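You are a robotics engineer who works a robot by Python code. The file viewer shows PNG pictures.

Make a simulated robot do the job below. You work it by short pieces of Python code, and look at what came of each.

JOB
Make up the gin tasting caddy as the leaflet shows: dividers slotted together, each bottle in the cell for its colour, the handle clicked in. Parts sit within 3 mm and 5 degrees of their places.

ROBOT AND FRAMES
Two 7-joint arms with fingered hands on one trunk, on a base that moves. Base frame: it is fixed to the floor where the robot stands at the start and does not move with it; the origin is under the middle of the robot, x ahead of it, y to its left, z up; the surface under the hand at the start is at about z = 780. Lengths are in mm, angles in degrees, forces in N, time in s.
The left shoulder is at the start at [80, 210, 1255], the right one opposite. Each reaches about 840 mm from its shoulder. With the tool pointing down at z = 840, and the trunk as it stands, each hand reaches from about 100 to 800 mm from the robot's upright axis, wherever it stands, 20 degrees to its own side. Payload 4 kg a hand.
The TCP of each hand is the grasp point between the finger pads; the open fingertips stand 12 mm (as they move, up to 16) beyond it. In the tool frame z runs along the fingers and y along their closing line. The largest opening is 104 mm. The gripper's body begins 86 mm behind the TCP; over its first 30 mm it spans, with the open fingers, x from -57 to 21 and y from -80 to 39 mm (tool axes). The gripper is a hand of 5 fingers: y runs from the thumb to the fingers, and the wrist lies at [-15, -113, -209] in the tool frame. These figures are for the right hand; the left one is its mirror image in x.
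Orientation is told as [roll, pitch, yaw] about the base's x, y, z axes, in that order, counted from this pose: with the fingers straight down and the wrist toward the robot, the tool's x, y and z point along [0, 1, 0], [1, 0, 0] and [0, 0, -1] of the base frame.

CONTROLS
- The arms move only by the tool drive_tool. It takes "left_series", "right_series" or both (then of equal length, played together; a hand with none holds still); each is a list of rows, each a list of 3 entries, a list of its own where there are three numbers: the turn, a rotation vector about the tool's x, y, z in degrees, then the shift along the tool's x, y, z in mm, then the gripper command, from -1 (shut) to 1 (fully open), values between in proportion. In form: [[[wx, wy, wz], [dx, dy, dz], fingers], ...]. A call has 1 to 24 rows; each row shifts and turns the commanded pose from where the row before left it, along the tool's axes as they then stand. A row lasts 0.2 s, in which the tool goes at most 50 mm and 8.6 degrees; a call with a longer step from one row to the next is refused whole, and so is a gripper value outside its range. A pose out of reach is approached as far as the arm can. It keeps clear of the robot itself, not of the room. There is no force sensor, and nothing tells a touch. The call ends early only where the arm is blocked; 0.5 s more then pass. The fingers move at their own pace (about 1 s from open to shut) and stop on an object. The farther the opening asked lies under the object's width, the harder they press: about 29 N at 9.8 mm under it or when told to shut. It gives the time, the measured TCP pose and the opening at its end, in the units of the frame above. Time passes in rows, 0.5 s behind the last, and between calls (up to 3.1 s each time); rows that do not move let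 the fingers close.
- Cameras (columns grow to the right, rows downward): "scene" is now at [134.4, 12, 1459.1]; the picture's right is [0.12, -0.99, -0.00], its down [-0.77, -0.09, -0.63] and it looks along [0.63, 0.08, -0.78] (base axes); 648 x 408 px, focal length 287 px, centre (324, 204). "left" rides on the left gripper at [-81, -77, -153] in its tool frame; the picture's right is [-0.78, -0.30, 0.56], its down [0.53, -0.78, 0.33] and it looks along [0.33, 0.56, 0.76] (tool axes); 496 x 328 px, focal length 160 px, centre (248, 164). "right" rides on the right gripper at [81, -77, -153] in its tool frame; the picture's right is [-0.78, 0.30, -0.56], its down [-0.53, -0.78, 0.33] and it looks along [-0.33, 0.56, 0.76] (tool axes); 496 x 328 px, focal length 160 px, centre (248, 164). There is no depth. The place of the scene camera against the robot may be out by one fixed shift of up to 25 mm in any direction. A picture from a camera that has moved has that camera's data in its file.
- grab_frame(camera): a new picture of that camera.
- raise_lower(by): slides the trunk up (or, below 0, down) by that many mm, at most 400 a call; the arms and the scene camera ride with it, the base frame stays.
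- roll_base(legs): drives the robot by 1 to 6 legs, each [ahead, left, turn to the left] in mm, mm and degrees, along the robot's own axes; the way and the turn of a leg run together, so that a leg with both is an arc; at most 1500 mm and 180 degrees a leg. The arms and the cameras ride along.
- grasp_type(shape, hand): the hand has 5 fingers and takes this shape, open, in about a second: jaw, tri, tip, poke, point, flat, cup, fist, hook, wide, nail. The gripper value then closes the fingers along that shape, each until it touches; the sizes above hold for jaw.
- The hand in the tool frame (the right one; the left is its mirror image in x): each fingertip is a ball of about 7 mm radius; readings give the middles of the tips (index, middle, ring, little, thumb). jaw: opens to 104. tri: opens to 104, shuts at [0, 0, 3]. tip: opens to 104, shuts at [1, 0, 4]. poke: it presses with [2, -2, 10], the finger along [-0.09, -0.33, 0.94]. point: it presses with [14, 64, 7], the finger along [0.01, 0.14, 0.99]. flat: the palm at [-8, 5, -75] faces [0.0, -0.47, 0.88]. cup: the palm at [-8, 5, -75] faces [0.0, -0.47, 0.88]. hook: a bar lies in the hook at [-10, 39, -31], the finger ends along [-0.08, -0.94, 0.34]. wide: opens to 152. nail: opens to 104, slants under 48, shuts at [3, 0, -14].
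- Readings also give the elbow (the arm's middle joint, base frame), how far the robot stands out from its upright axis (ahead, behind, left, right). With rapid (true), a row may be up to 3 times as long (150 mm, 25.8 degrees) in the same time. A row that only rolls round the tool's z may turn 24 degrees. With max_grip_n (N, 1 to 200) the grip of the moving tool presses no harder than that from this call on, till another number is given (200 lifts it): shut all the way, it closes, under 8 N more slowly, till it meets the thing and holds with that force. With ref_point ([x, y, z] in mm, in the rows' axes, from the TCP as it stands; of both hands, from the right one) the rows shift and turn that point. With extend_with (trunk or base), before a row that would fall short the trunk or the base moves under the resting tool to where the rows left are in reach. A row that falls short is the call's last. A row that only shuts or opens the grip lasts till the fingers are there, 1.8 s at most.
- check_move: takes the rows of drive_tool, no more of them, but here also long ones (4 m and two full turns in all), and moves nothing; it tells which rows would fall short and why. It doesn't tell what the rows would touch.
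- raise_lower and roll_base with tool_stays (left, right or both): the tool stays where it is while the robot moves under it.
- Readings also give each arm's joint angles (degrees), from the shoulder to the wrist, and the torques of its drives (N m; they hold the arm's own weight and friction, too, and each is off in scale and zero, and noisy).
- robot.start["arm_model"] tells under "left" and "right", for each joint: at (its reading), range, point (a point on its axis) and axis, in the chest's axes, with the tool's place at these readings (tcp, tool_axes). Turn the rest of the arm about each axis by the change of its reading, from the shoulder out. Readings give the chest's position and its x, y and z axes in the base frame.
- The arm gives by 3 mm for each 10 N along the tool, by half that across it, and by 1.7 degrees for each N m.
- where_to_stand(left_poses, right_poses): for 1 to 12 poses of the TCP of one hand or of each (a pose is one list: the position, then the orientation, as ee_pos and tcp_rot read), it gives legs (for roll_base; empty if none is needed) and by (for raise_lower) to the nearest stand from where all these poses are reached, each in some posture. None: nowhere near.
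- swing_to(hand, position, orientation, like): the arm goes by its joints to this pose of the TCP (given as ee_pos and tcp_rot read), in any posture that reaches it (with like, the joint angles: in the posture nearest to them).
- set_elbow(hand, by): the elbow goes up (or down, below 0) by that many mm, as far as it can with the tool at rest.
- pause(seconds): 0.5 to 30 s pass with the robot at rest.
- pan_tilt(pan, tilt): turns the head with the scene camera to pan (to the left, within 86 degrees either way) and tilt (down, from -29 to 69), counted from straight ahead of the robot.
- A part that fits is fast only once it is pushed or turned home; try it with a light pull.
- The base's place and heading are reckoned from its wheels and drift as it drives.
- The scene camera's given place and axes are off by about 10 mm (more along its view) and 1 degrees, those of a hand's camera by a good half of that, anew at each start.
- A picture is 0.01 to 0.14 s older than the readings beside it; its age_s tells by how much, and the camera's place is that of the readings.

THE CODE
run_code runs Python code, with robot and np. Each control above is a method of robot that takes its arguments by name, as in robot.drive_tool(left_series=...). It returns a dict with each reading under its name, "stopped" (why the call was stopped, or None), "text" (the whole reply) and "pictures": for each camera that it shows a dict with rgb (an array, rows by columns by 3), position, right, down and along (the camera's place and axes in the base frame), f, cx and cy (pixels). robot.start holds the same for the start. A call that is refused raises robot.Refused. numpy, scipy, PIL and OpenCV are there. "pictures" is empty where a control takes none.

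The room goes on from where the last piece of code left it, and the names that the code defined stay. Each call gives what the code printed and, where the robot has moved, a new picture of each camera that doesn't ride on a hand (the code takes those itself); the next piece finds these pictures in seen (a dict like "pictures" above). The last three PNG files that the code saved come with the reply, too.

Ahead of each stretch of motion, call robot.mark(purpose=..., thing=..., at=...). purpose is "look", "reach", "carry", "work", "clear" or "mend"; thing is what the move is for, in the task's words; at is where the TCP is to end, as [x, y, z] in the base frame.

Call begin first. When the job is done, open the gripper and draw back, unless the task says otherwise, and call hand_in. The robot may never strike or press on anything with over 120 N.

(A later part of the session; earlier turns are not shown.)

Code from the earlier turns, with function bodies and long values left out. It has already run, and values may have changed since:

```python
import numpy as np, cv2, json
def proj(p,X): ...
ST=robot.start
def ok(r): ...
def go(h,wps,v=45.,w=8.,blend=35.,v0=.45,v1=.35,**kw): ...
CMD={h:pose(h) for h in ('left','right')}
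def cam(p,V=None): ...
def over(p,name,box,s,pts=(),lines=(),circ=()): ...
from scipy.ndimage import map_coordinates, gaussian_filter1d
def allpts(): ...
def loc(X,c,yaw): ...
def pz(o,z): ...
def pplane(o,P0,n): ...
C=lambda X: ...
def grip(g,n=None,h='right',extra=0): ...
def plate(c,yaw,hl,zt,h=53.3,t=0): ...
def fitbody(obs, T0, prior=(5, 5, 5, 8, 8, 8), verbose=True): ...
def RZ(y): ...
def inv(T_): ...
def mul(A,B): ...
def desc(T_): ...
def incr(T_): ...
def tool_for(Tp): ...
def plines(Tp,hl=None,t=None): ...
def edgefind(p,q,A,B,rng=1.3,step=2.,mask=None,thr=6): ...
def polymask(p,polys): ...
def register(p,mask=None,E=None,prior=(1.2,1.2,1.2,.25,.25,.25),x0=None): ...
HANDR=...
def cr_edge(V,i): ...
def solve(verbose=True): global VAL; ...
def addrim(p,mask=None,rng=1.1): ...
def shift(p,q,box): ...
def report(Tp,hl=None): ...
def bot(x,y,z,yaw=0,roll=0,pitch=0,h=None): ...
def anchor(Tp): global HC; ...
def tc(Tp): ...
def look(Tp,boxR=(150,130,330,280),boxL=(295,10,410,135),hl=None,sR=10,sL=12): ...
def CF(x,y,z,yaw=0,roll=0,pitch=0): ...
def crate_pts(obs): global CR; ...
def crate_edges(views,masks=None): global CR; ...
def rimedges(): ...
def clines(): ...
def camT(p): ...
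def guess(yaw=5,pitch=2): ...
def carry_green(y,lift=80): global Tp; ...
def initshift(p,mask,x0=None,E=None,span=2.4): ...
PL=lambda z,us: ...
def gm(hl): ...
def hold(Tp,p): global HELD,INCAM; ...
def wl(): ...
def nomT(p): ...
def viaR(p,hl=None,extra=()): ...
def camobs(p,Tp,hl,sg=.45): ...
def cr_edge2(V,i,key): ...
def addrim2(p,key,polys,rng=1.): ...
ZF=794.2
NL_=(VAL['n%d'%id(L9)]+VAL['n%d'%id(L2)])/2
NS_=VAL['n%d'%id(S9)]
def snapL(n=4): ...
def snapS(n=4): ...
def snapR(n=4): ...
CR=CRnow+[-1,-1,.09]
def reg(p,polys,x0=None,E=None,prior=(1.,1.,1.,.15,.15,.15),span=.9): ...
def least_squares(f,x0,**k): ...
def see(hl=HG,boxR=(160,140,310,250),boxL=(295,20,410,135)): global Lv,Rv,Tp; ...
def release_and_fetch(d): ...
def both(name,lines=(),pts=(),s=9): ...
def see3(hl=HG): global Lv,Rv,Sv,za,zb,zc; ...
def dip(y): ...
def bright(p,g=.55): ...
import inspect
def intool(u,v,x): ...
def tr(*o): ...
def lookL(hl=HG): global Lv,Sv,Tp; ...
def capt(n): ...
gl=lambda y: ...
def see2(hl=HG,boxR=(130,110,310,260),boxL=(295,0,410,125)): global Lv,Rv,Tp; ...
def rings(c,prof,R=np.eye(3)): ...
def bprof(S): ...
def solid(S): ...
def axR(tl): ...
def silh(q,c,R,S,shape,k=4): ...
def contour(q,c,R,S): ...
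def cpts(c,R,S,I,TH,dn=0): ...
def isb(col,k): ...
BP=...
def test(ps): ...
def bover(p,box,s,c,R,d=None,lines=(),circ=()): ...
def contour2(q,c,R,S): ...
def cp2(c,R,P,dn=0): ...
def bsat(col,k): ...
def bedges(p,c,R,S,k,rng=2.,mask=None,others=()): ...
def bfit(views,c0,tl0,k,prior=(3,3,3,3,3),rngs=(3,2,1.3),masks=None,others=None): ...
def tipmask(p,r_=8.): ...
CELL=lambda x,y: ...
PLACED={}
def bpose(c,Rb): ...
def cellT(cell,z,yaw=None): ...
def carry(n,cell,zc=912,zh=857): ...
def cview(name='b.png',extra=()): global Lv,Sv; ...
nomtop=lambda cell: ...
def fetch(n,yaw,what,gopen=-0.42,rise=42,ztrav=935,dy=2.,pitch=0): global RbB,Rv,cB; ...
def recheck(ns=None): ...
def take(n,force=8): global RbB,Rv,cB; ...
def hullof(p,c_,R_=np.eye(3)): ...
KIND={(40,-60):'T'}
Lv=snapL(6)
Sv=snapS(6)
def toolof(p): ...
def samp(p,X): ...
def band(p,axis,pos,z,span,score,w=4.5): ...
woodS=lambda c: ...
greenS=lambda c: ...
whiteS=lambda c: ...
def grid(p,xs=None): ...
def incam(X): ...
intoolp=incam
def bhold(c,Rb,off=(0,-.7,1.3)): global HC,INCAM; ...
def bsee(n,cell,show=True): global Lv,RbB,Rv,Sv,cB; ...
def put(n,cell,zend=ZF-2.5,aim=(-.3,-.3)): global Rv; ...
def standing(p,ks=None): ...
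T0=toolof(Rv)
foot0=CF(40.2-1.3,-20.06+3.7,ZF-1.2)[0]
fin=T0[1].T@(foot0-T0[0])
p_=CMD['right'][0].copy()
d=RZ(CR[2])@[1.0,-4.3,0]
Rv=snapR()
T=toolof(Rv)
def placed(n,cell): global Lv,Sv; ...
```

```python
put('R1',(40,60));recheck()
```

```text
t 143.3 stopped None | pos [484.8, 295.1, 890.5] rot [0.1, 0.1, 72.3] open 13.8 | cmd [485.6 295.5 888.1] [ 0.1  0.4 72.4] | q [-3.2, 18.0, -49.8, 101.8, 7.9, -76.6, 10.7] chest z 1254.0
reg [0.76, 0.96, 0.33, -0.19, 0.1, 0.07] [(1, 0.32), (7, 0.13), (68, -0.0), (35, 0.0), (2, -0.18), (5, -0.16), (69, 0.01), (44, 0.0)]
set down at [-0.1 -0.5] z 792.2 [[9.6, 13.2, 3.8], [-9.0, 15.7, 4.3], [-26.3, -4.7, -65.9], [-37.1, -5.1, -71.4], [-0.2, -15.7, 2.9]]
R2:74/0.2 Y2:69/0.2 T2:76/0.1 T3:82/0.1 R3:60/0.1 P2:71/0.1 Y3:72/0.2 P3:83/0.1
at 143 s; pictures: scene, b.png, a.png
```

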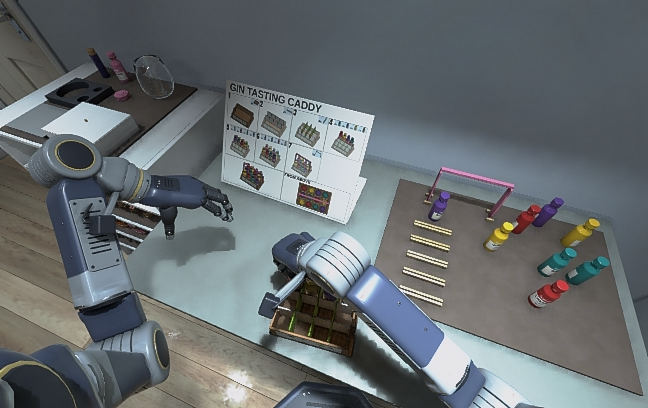

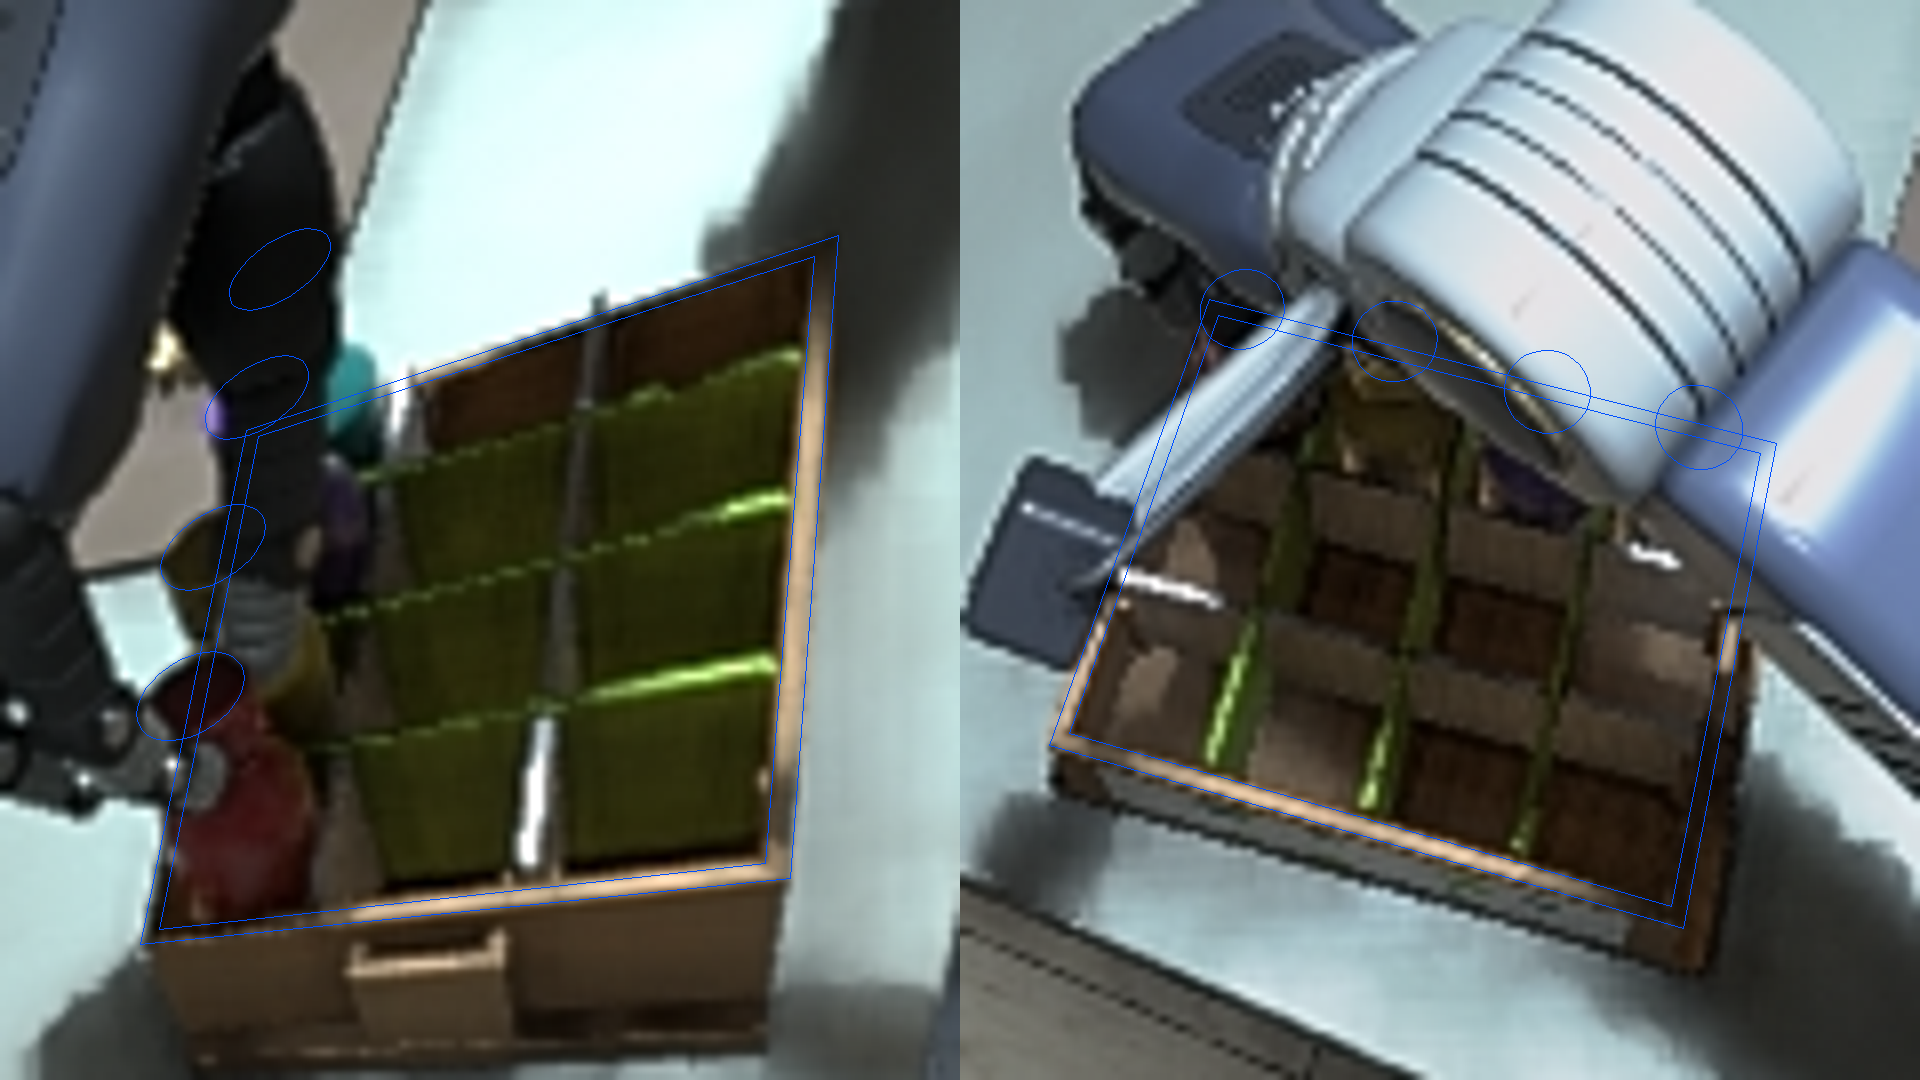

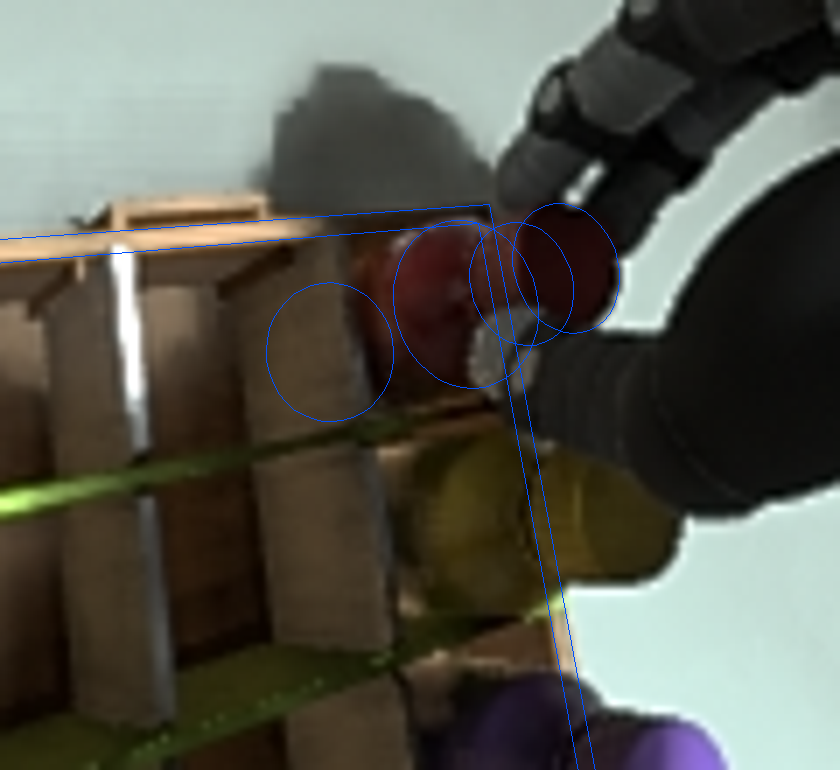

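```python
fetch('Y2',30,'red bottle',dy=0.5);placed('R1',(40,60))
```

```text
t 144.8 stopped None | pos [485.2, 295.7, 890.7] rot [0.1, 0.1, 72.3] open 27.8 | cmd [485.6 295.5 888.1] [ 0.1  0.4 72.4] | q [-3.3, 18.1, -49.7, 101.9, 8.0, -76.7, 10.8] chest z 1254.0
[[9.3, 23.0, 4.9], [-8.9, 21.8, 4.0], [-25.1, -7.1, -58.8], [-37.3, -7.3, -64.5], [-0.1, -22.9, 3.4]]
t 148.8 stopped None | pos [856.3, -62.7, 884.9] rot [0.2, -0.2, 30.2] open 34.4 | cmd [855.7 -60.9 883.5] [ 0.  0. 30.] | q [42.3, 29.4, -19.0, 80.2, 26.3, -74.5, -26.1] chest z 1254.1
fit n [90] foot pts [21] med px 0.31 sd [0.43, 0.15, 0.73, 0.0, 0.0]
moved [-1.7 -1.1  2.2] cap in tool [ 1.9 -1.4 -4.6]
reg [0.11, 0.21, 0.02, -0.06, 0.04, 0.01] [(17, -0.1), (39, -0.09), (20, -0.01), (1, -0.21), (20, 0.1), (41, 0.1), (16, 0.1)]
reg [0.13, -0.2, 0.19, 0.0, 0.02, -0.03] [(2, -0.13), (25, -0.0), (38, 0.11), (26, 0.24), (4, -0.08), (3, 0.1), (36, -0.28), (29, -0.2)]
fit n [36, 58] foot pts [0, 0] med px 0.37 sd [0.21, 0.23, 0.38, 0.01, 0.01]
   Y (40, 20) stands off [1.6 0.3] top z 892.9
fit n [42, 47] foot pts [0, 0] med px 0.23 sd [0.21, 0.21, 0.33, 0.0, 0.01]
   R (40, 60) stands off [ 0.6 -1.3] top z 891.9
at 149 s; pictures: scene, a.png, b.png
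```

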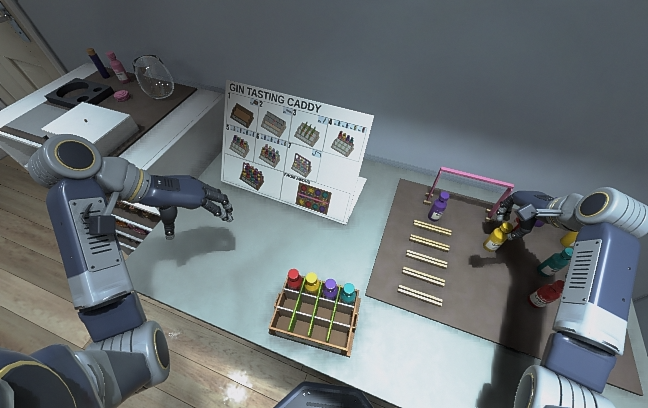

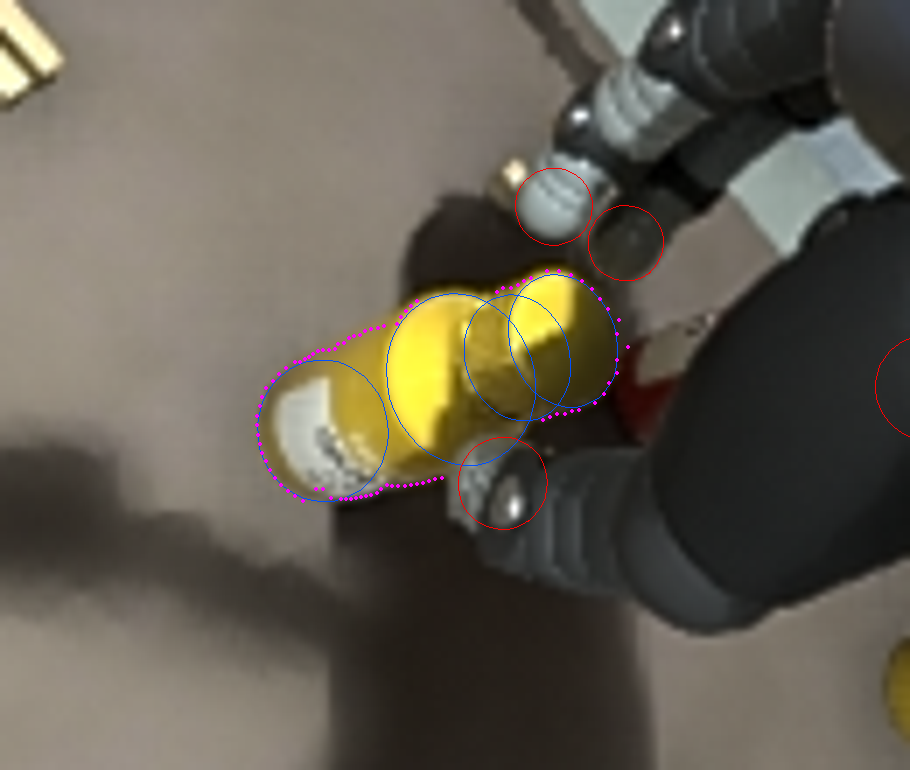

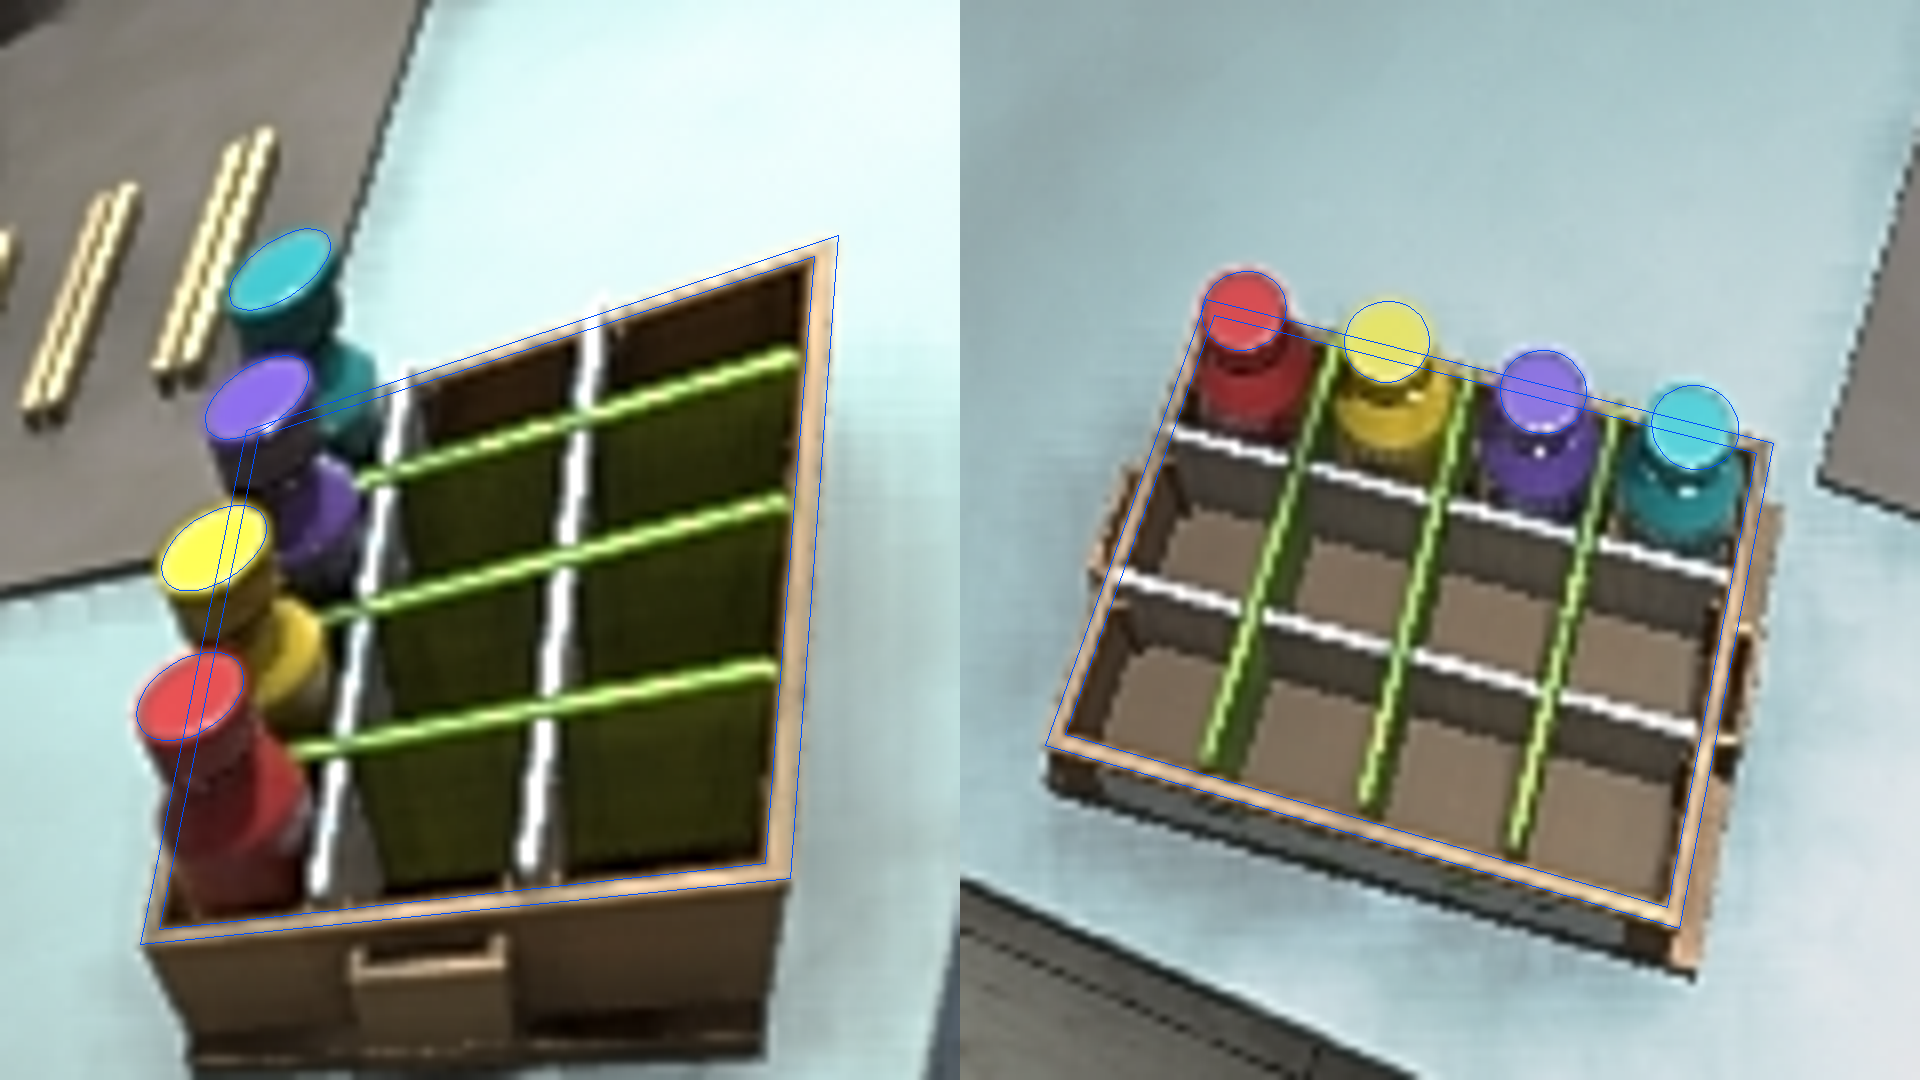

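```python
exec(inspect.getsource(fetch).replace("prior=(3,3,1,.01,.01)","prior=(3,3,.35,.01,.01)"))
cB,RbB,D=bfit([Rv],BP['Y2'],[0,0],'Y',prior=(3,3,.35,.01,.01),masks=[tipmask(Rv)]);print(intoolp(cB))
take('Y2',7);carry('Y2',(0,-60));bsee('Y2',(0,-60))
```

```text
fit n [88] foot pts [21] med px 0.39 sd [0.26, 0.13, 0.29, 0.01, 0.0]
[ 1.  -0.6 -2.6]
t 150.3 stopped None | pos [856.2, -62.5, 885.3] rot [0.2, -0.2, 30.2] open 11.7 | cmd [855.7 -60.9 883.5] [ 0.  0. 30.] | q [42.3, 29.4, -19.0, 80.3, 26.3, -74.5, -26.1] chest z 1254.1
[[9.4, 12.8, 4.7], [-8.6, 14.3, 4.0], [-25.3, -6.6, -58.6], [-35.7, -8.6, -64.9], [-0.2, -16.7, 3.2]]
fit n [85] foot pts [21] med px 0.29 sd [0.41, 0.22, 0.28, 0.28, 0.2]
cap in tool [ 0.1 -0.1 -2.3] lean [ 1.1 -0.5] foot moved [-1.2  0.5  0.1]
t 154.2 stopped None | pos [481.4, 170.8, 952.5] rot [-0.5, -1.0, 72.7] open 12.4 | cmd [483.8 169.7 952.4] [-0.6 -1.  72.6] | q [16.3, -2.4, -48.7, 130.8, 6.8, -92.0, -12.5] chest z 1253.9
reg [0.95, 0.27, 0.75, -0.05, 0.11, -0.0] [(15, -0.0), (47, -0.1), (24, 0.02), (20, -0.01), (50, 0.09), (5, -0.28)]
reg [0.12, 0.33, 0.04, 0.02, 0.01, 0.02] [(2, -0.11), (8, 0.2), (38, 0.03), (26, 0.21), (4, -0.11), (14, -0.1), (35, -0.18), (29, -0.1)]
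true-cmd [-0.9 -0.2  0.6] foot as gripped [-1.1  0.2] z 856.3
fit n [76, 68] foot pts [19, 22] med px 0.19 sd [0.27, 0.3, 0.22, 0.23, 0.26]
foot off [2.1 1.1] z 856.3 top off [-1.4  1. ] | cap in tool [ 0.6  0.4 -2.2] [[8.8, 11.6, 3.9], [-8.5, 13.3, 2.8], [-24.6, -4.9, -64.7], [-37.9, -6.1, -70.8], [-0.2, -16.7, 3.2]]
at 154 s; pictures: scene, a.png
```

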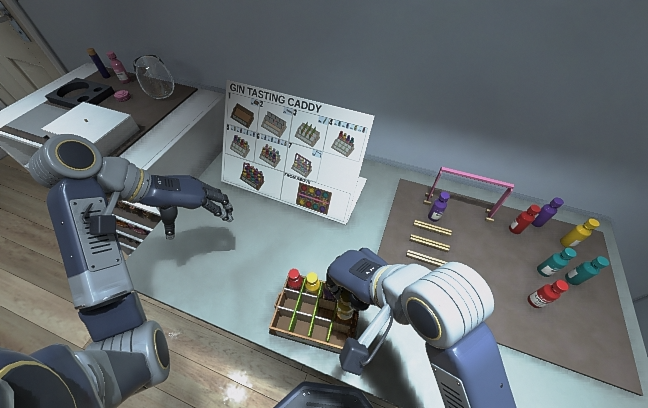

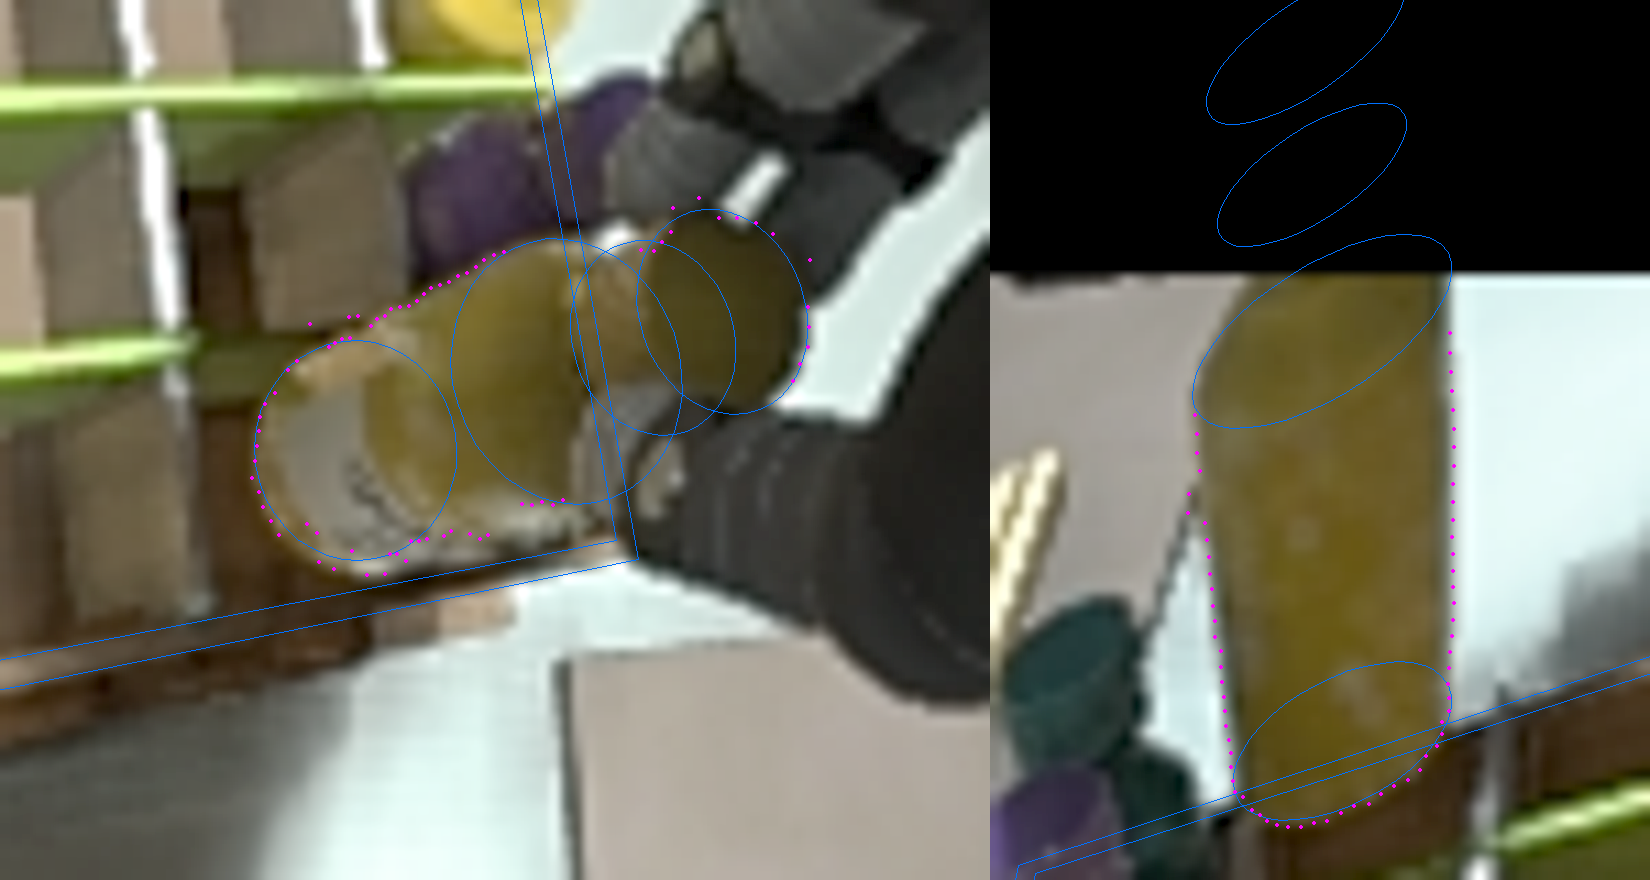

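```python
put('Y2',(0,-60),aim=(-.4,.4));recheck()
```

```text
t 156.0 stopped None | pos [483.9, 167.7, 889.7] rot [0.4, -0.3, 72.8] open 13.6 | cmd [483.8 169.6 887.2] [ 0.8  0.2 72.6] | q [17.0, -14.7, -41.9, 123.2, 5.9, -78.1, -25.0] chest z 1254.0
reg [0.14, -0.08, 0.95, 0.0, 0.03, -0.03] [(12, 0.11), (56, -0.01), (26, 0.08), (27, 0.01), (59, -0.0), (15, -0.23)]
set down at [ 0.3 -0.7] z 792.7 [[9.1, 12.7, 4.4], [-9.7, 14.4, 3.6], [-24.6, -4.9, -64.7], [-37.9, -6.1, -70.8], [-0.2, -16.7, 3.2]]
R2:70/0.2 T2:77/0.1 T3:84/0.2 R3:71/0.1 P2:71/0.1 Y3:75/0.2 P3:83/0.1
at 156 s; pictures: scene, b.png, a.png
```

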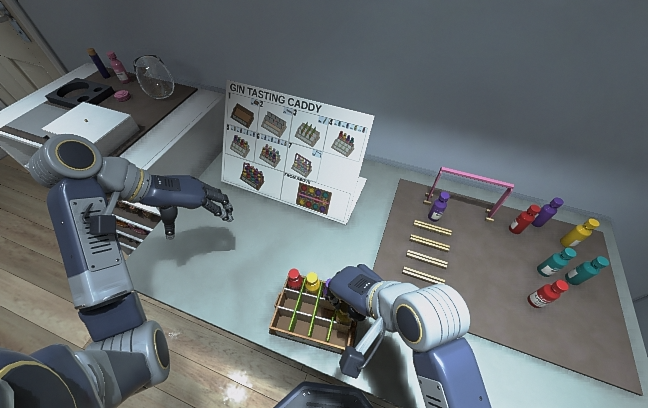

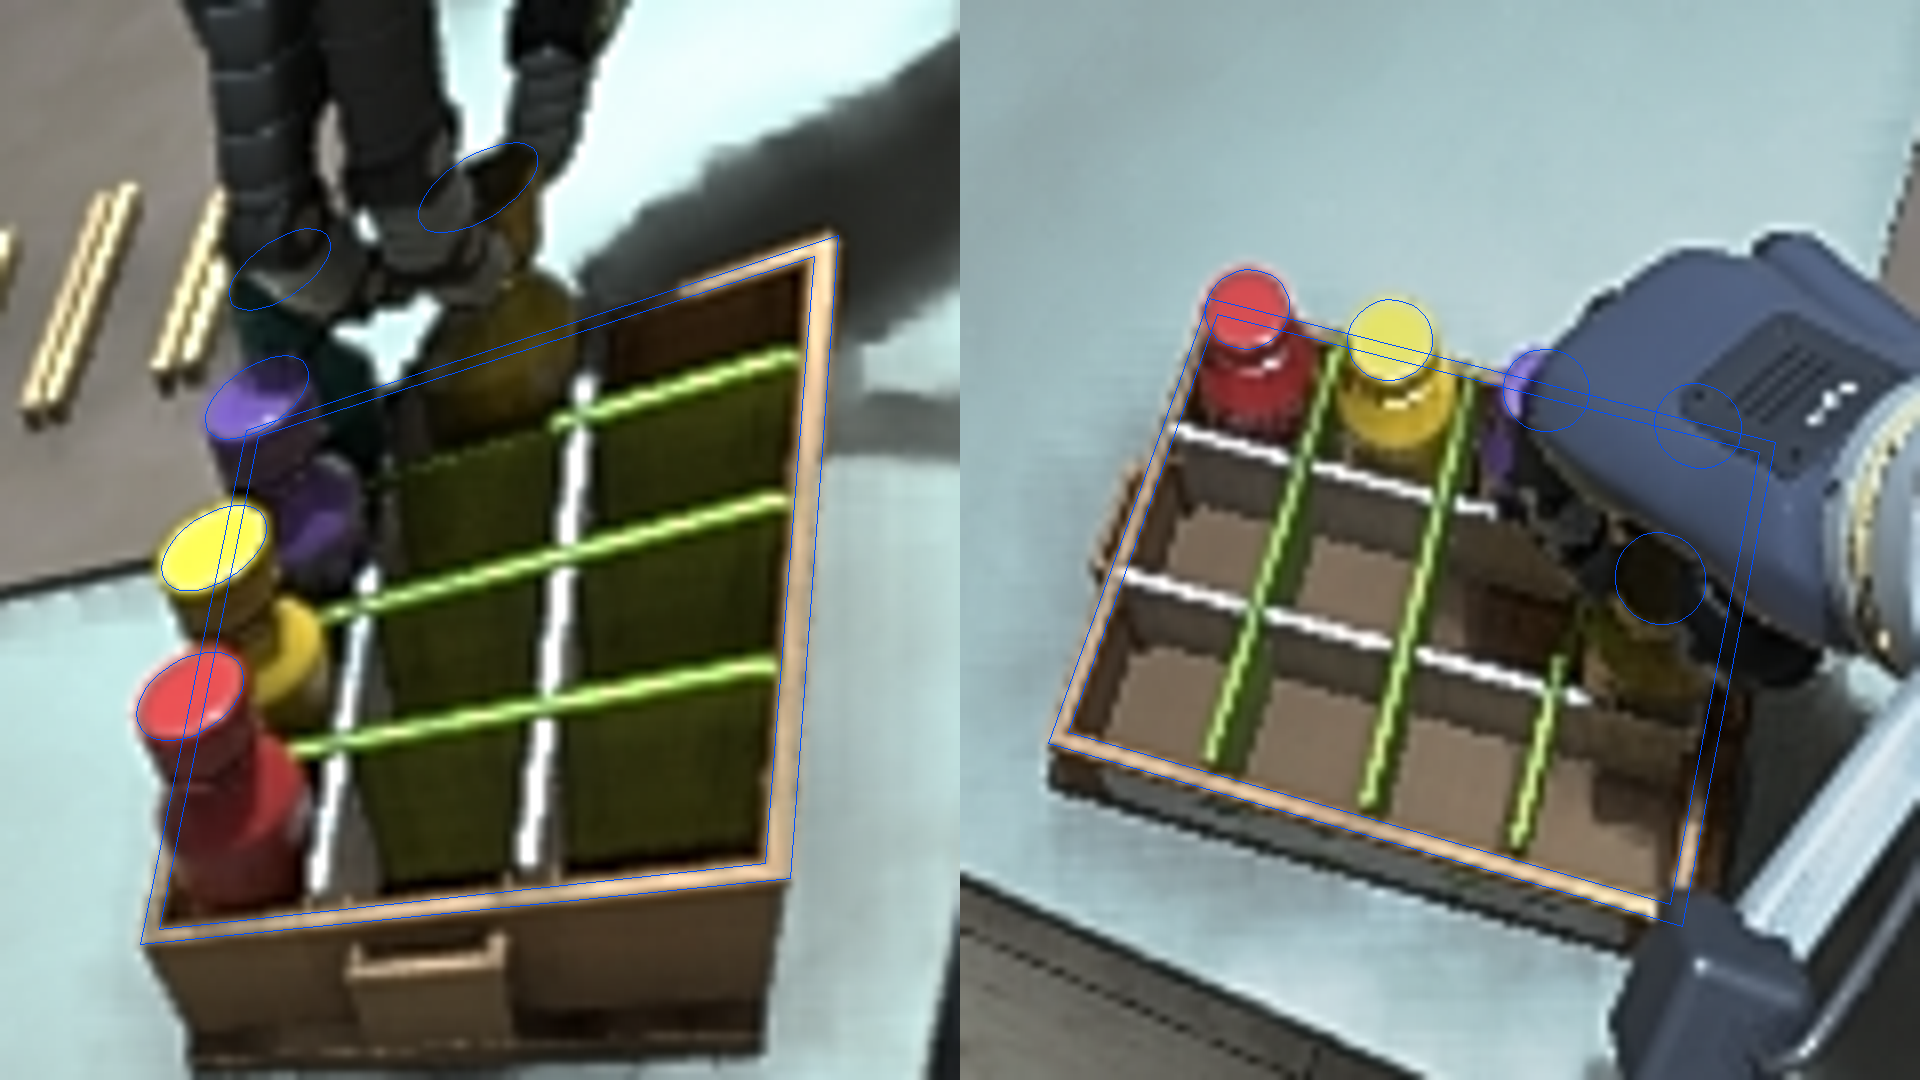

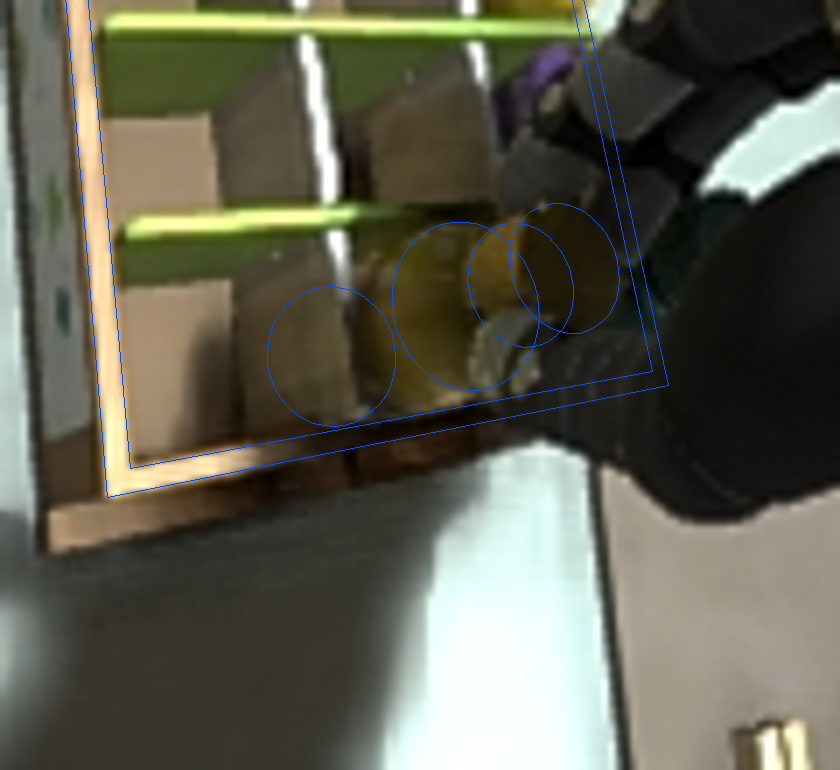

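```python
fetch('R2',35,'yellow bottle',dy=0.5);placed('Y2',(0,-60))
```

```text
t 157.5 stopped None | pos [483.3, 168.0, 888.9] rot [0.4, -0.3, 72.8] open 29.4 | cmd [483.8 169.6 887.2] [ 0.8  0.2 72.6] | q [17.0, -14.8, -41.9, 123.1, 5.8, -78.0, -25.0] chest z 1253.9
[[9.5, 21.7, 4.4], [-8.8, 22.0, 3.9], [-24.6, -6.9, -58.8], [-37.3, -6.8, -62.8], [-0.1, -23.5, 2.8]]
t 161.7 stopped None | pos [763.0, -186.6, 883.5] rot [0.0, -0.2, 34.9] open 36.7 | cmd [ 762.9 -184.6  883.5] [ 0.  0. 35.] | q [55.0, 18.7, -3.9, 92.8, 32.8, -90.2, -53.4] chest z 1254.0
fit n [89] foot pts [21] med px 0.40 sd [0.22, 0.13, 0.18, 0.01, 0.01]
moved [ 0.8 -0.7  0. ] cap in tool [ 0.6  0.1 -4.8]
reg [0.11, 0.15, -0.11, -0.06, 0.05, 0.01] [(1, 0.1), (8, -0.15), (39, -0.1), (21, -0.01), (1, -0.2), (13, 0.1), (41, 0.1), (16, 0.09)]
reg [0.13, -0.25, 0.23, 0.02, 0.01, -0.02] [(2, -0.1), (14, 0.02), (38, 0.13), (26, 0.2), (4, -0.14), (2, 0.32), (37, -0.27), (29, -0.2)]
fit n [35, 46] foot pts [0, 0] med px 0.45 sd [0.26, 0.25, 0.33, 0.0, 0.01]
   T (40, -60) stands off [ 0.1 -1.1] top z 891.8
fit n [40, 43] foot pts [0, 1] med px 0.28 sd [0.2, 0.22, 0.35, 0.01, 0.0]
   Y (0, -60) stands off [-1.4  3.1] top z 894.3
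at 162 s; pictures: scene, a.png, b.png
```

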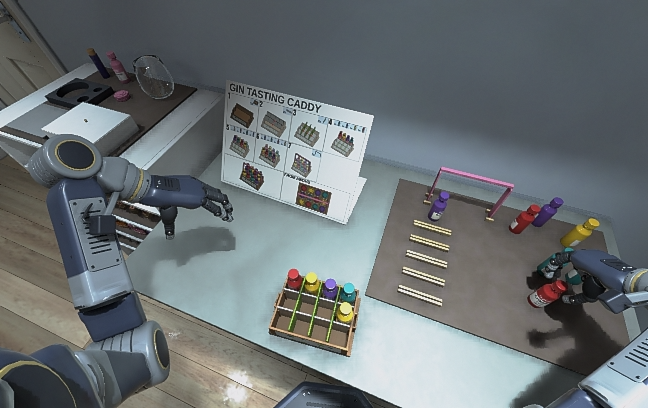

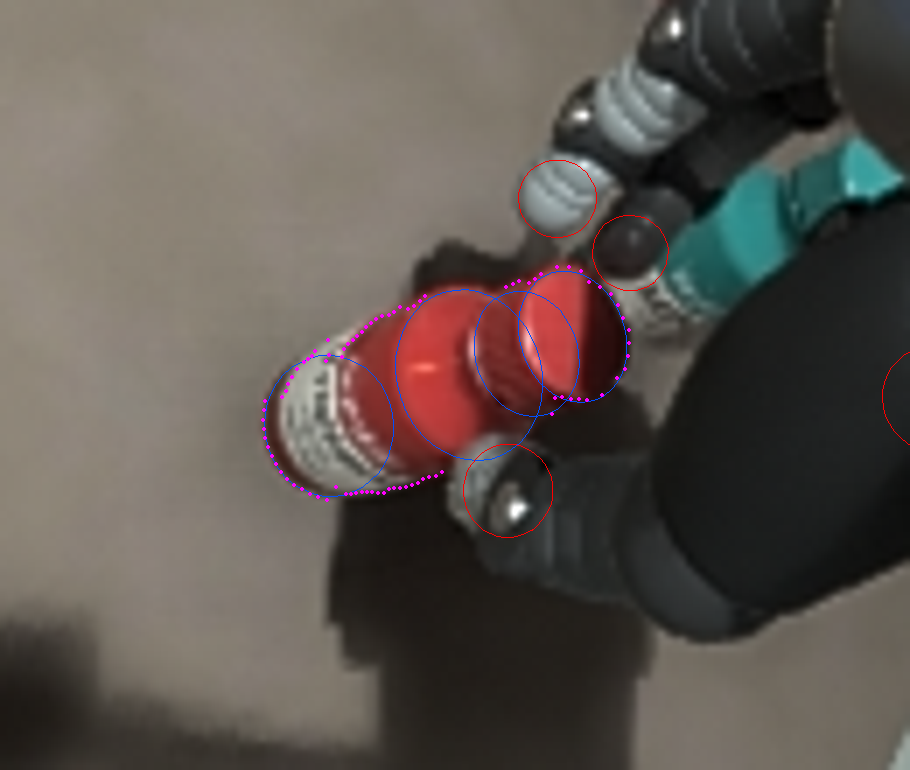

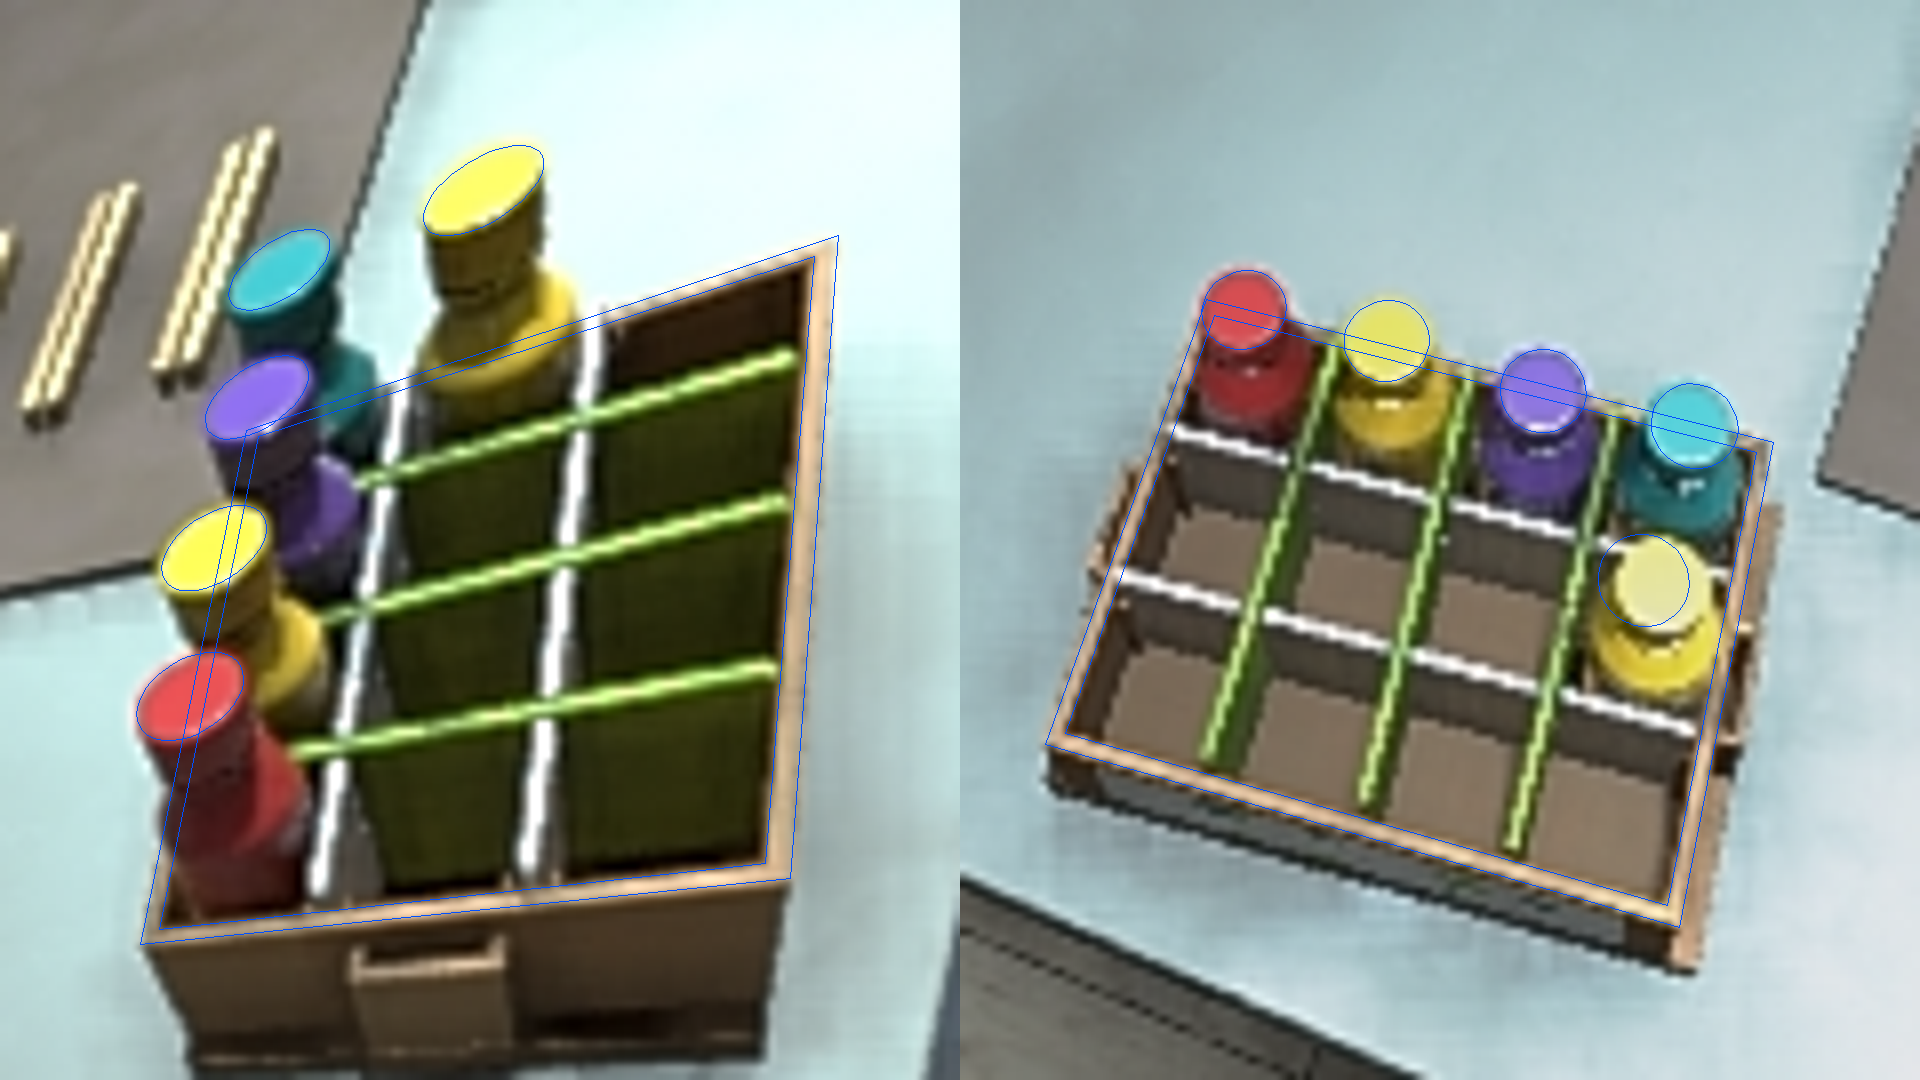

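```python
ZC=892.1
def capfit(p,c0,rng=2.5):
    # edge of the cap's top disc, found from the colour at its middle outwards
    q=cam(p);img=p['rgb'].astype(np.float32);c=np.r_[c0[:2],ZC];th=np.linspace(0,2*np.pi,36,endpoint=False);E=np.c_[np.cos(th),np.sin(th),0*th]
    sm=lambda U:np.stack([map_coordinates(img[...,ch],[U[:,1]-.5,U[:,0]-.5],order=1) for ch in range(3)],1);rr=10.5
    for it in range(4):
        col=np.median(sm(proj(q,c+E*5)),0);M=[];I=[]
        for i,e in enumerate(E):
            s=np.arange(6,16,.1);v=np.linalg.norm(sm(proj(q,c+s[:,None]*e))-col,axis=1);top=v.max()
            if top<35: continue
            j=np.argmax(v>.5*min(top,160));M.append(c+s[j]*e)
        M=np.array(M);x=least_squares(lambda x:np.r_[(np.linalg.norm(M[:,:2]-x[:2],axis=1)-x[2])/.5,(x[2]-10.5)/.3],np.r_[c[:2],rr],loss='cauchy').x;c[:2]=x[:2];rr=x[2]
    return c,rr
def caps(views,ks=None):
    for k in ks or PLACED:
        o=[capfit(p,nomtop(k)) for p in views];print('  ',KIND[k],k,' | '.join('%s r%.1f'%((loc(c,CR,CR[2])[:2]-CELL(*k)).round(1),r_) for c,r_ in o))
        PLACED[k]=np.mean([c for c,_ in o],0)
def placed(n,cell):
    global Lv,Sv
    Lv=snapL();Sv=snapS();PLACED[cell]=nomtop(cell);KIND[cell]=n[0]
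    reg(Sv,[hullof(Sv,o) for o in PLACED.values()],x0=NS_,span=.9);reg(Lv,[hullof(Lv,o) for o in PLACED.values()],x0=NL_,span=.9)
    caps([Sv,Lv]);cview()
caps([Sv,Lv])
take('R2',7);carry('R2',(0,-20));bsee('R2',(0,-20))
```

```text
T (40, -60) [-0.3  0.4] r10.9 | [-0.8  1.9] r11.0
   P (40, -20) [-1.  -1.5] r11.0 | [-1.5 -0.1] r10.9
   Y (40, 20) [ 1.4 -0.2] r11.1 | [1.7 0.8] r11.1
   R (40, 60) [-0.1 -1.2] r11.0 | [-0.3  0.4] r10.9
   Y (0, -60) [-0.9 -1.8] r11.2 | [-1.   0.4] r10.8
t 163.0 stopped None | pos [763.1, -186.5, 883.7] rot [-0.1, -0.2, 34.9] open 15.9 | cmd [ 762.9 -184.6  883.5] [ 0.  0. 35.] | q [55.0, 18.7, -3.9, 92.8, 32.8, -90.3, -53.4] chest z 1254.0
[[9.0, 12.1, 4.0], [-9.4, 13.3, 4.2], [-25.2, -7.2, -56.1], [-35.7, -8.1, -61.9], [-0.1, -20.5, 2.7]]
fit n [85] foot pts [21] med px 0.38 sd [0.57, 0.24, 0.59, 0.3, 0.22]
cap in tool [ 0.5 -2.1 -5.1] lean [-0.9 -0.4] foot moved [-0.1 -0.5  0.5]
t 167.6 stopped None | pos [470.0, 208.8, 950.5] rot [0.0, 0.4, 72.1] open 14.2 | cmd [472.6 209.8 949.6] [ 0.2  0.8 72.4] | q [2.9, 7.6, -46.5, 124.2, 6.0, -92.6, 1.3] chest z 1253.8
reg [0.64, 0.43, 0.33, -0.04, 0.03, -0.05] [(8, 0.14), (49, -0.02), (24, -0.01), (17, -0.1), (51, 0.01), (22, 0.04)]
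reg [-0.11, 0.84, -0.25, 0.05, 0.02, -0.04] [(2, -0.1), (35, -0.02), (25, 0.17), (4, -0.15), (15, 0.07), (38, 0.03), (28, -0.14)]
true-cmd [-1.7 -0.5  0.8] foot as gripped [-1.4  0.3] z 856.5
fit n [74, 50] foot pts [20, 17] med px 0.49 sd [0.29, 0.28, 0.31, 0.26, 0.27]
foot off [2.  0.2] z 858.3 top off [-3.4  1. ] | cap in tool [ 2.1 -2.  -6.7] [[9.0, 12.1, 4.0], [-9.4, 13.3, 4.2], [-25.3, -4.4, -65.6], [-36.5, -4.7, -69.6], [-0.2, -17.6, 2.8]]
at 168 s; pictures: scene, a.png
```

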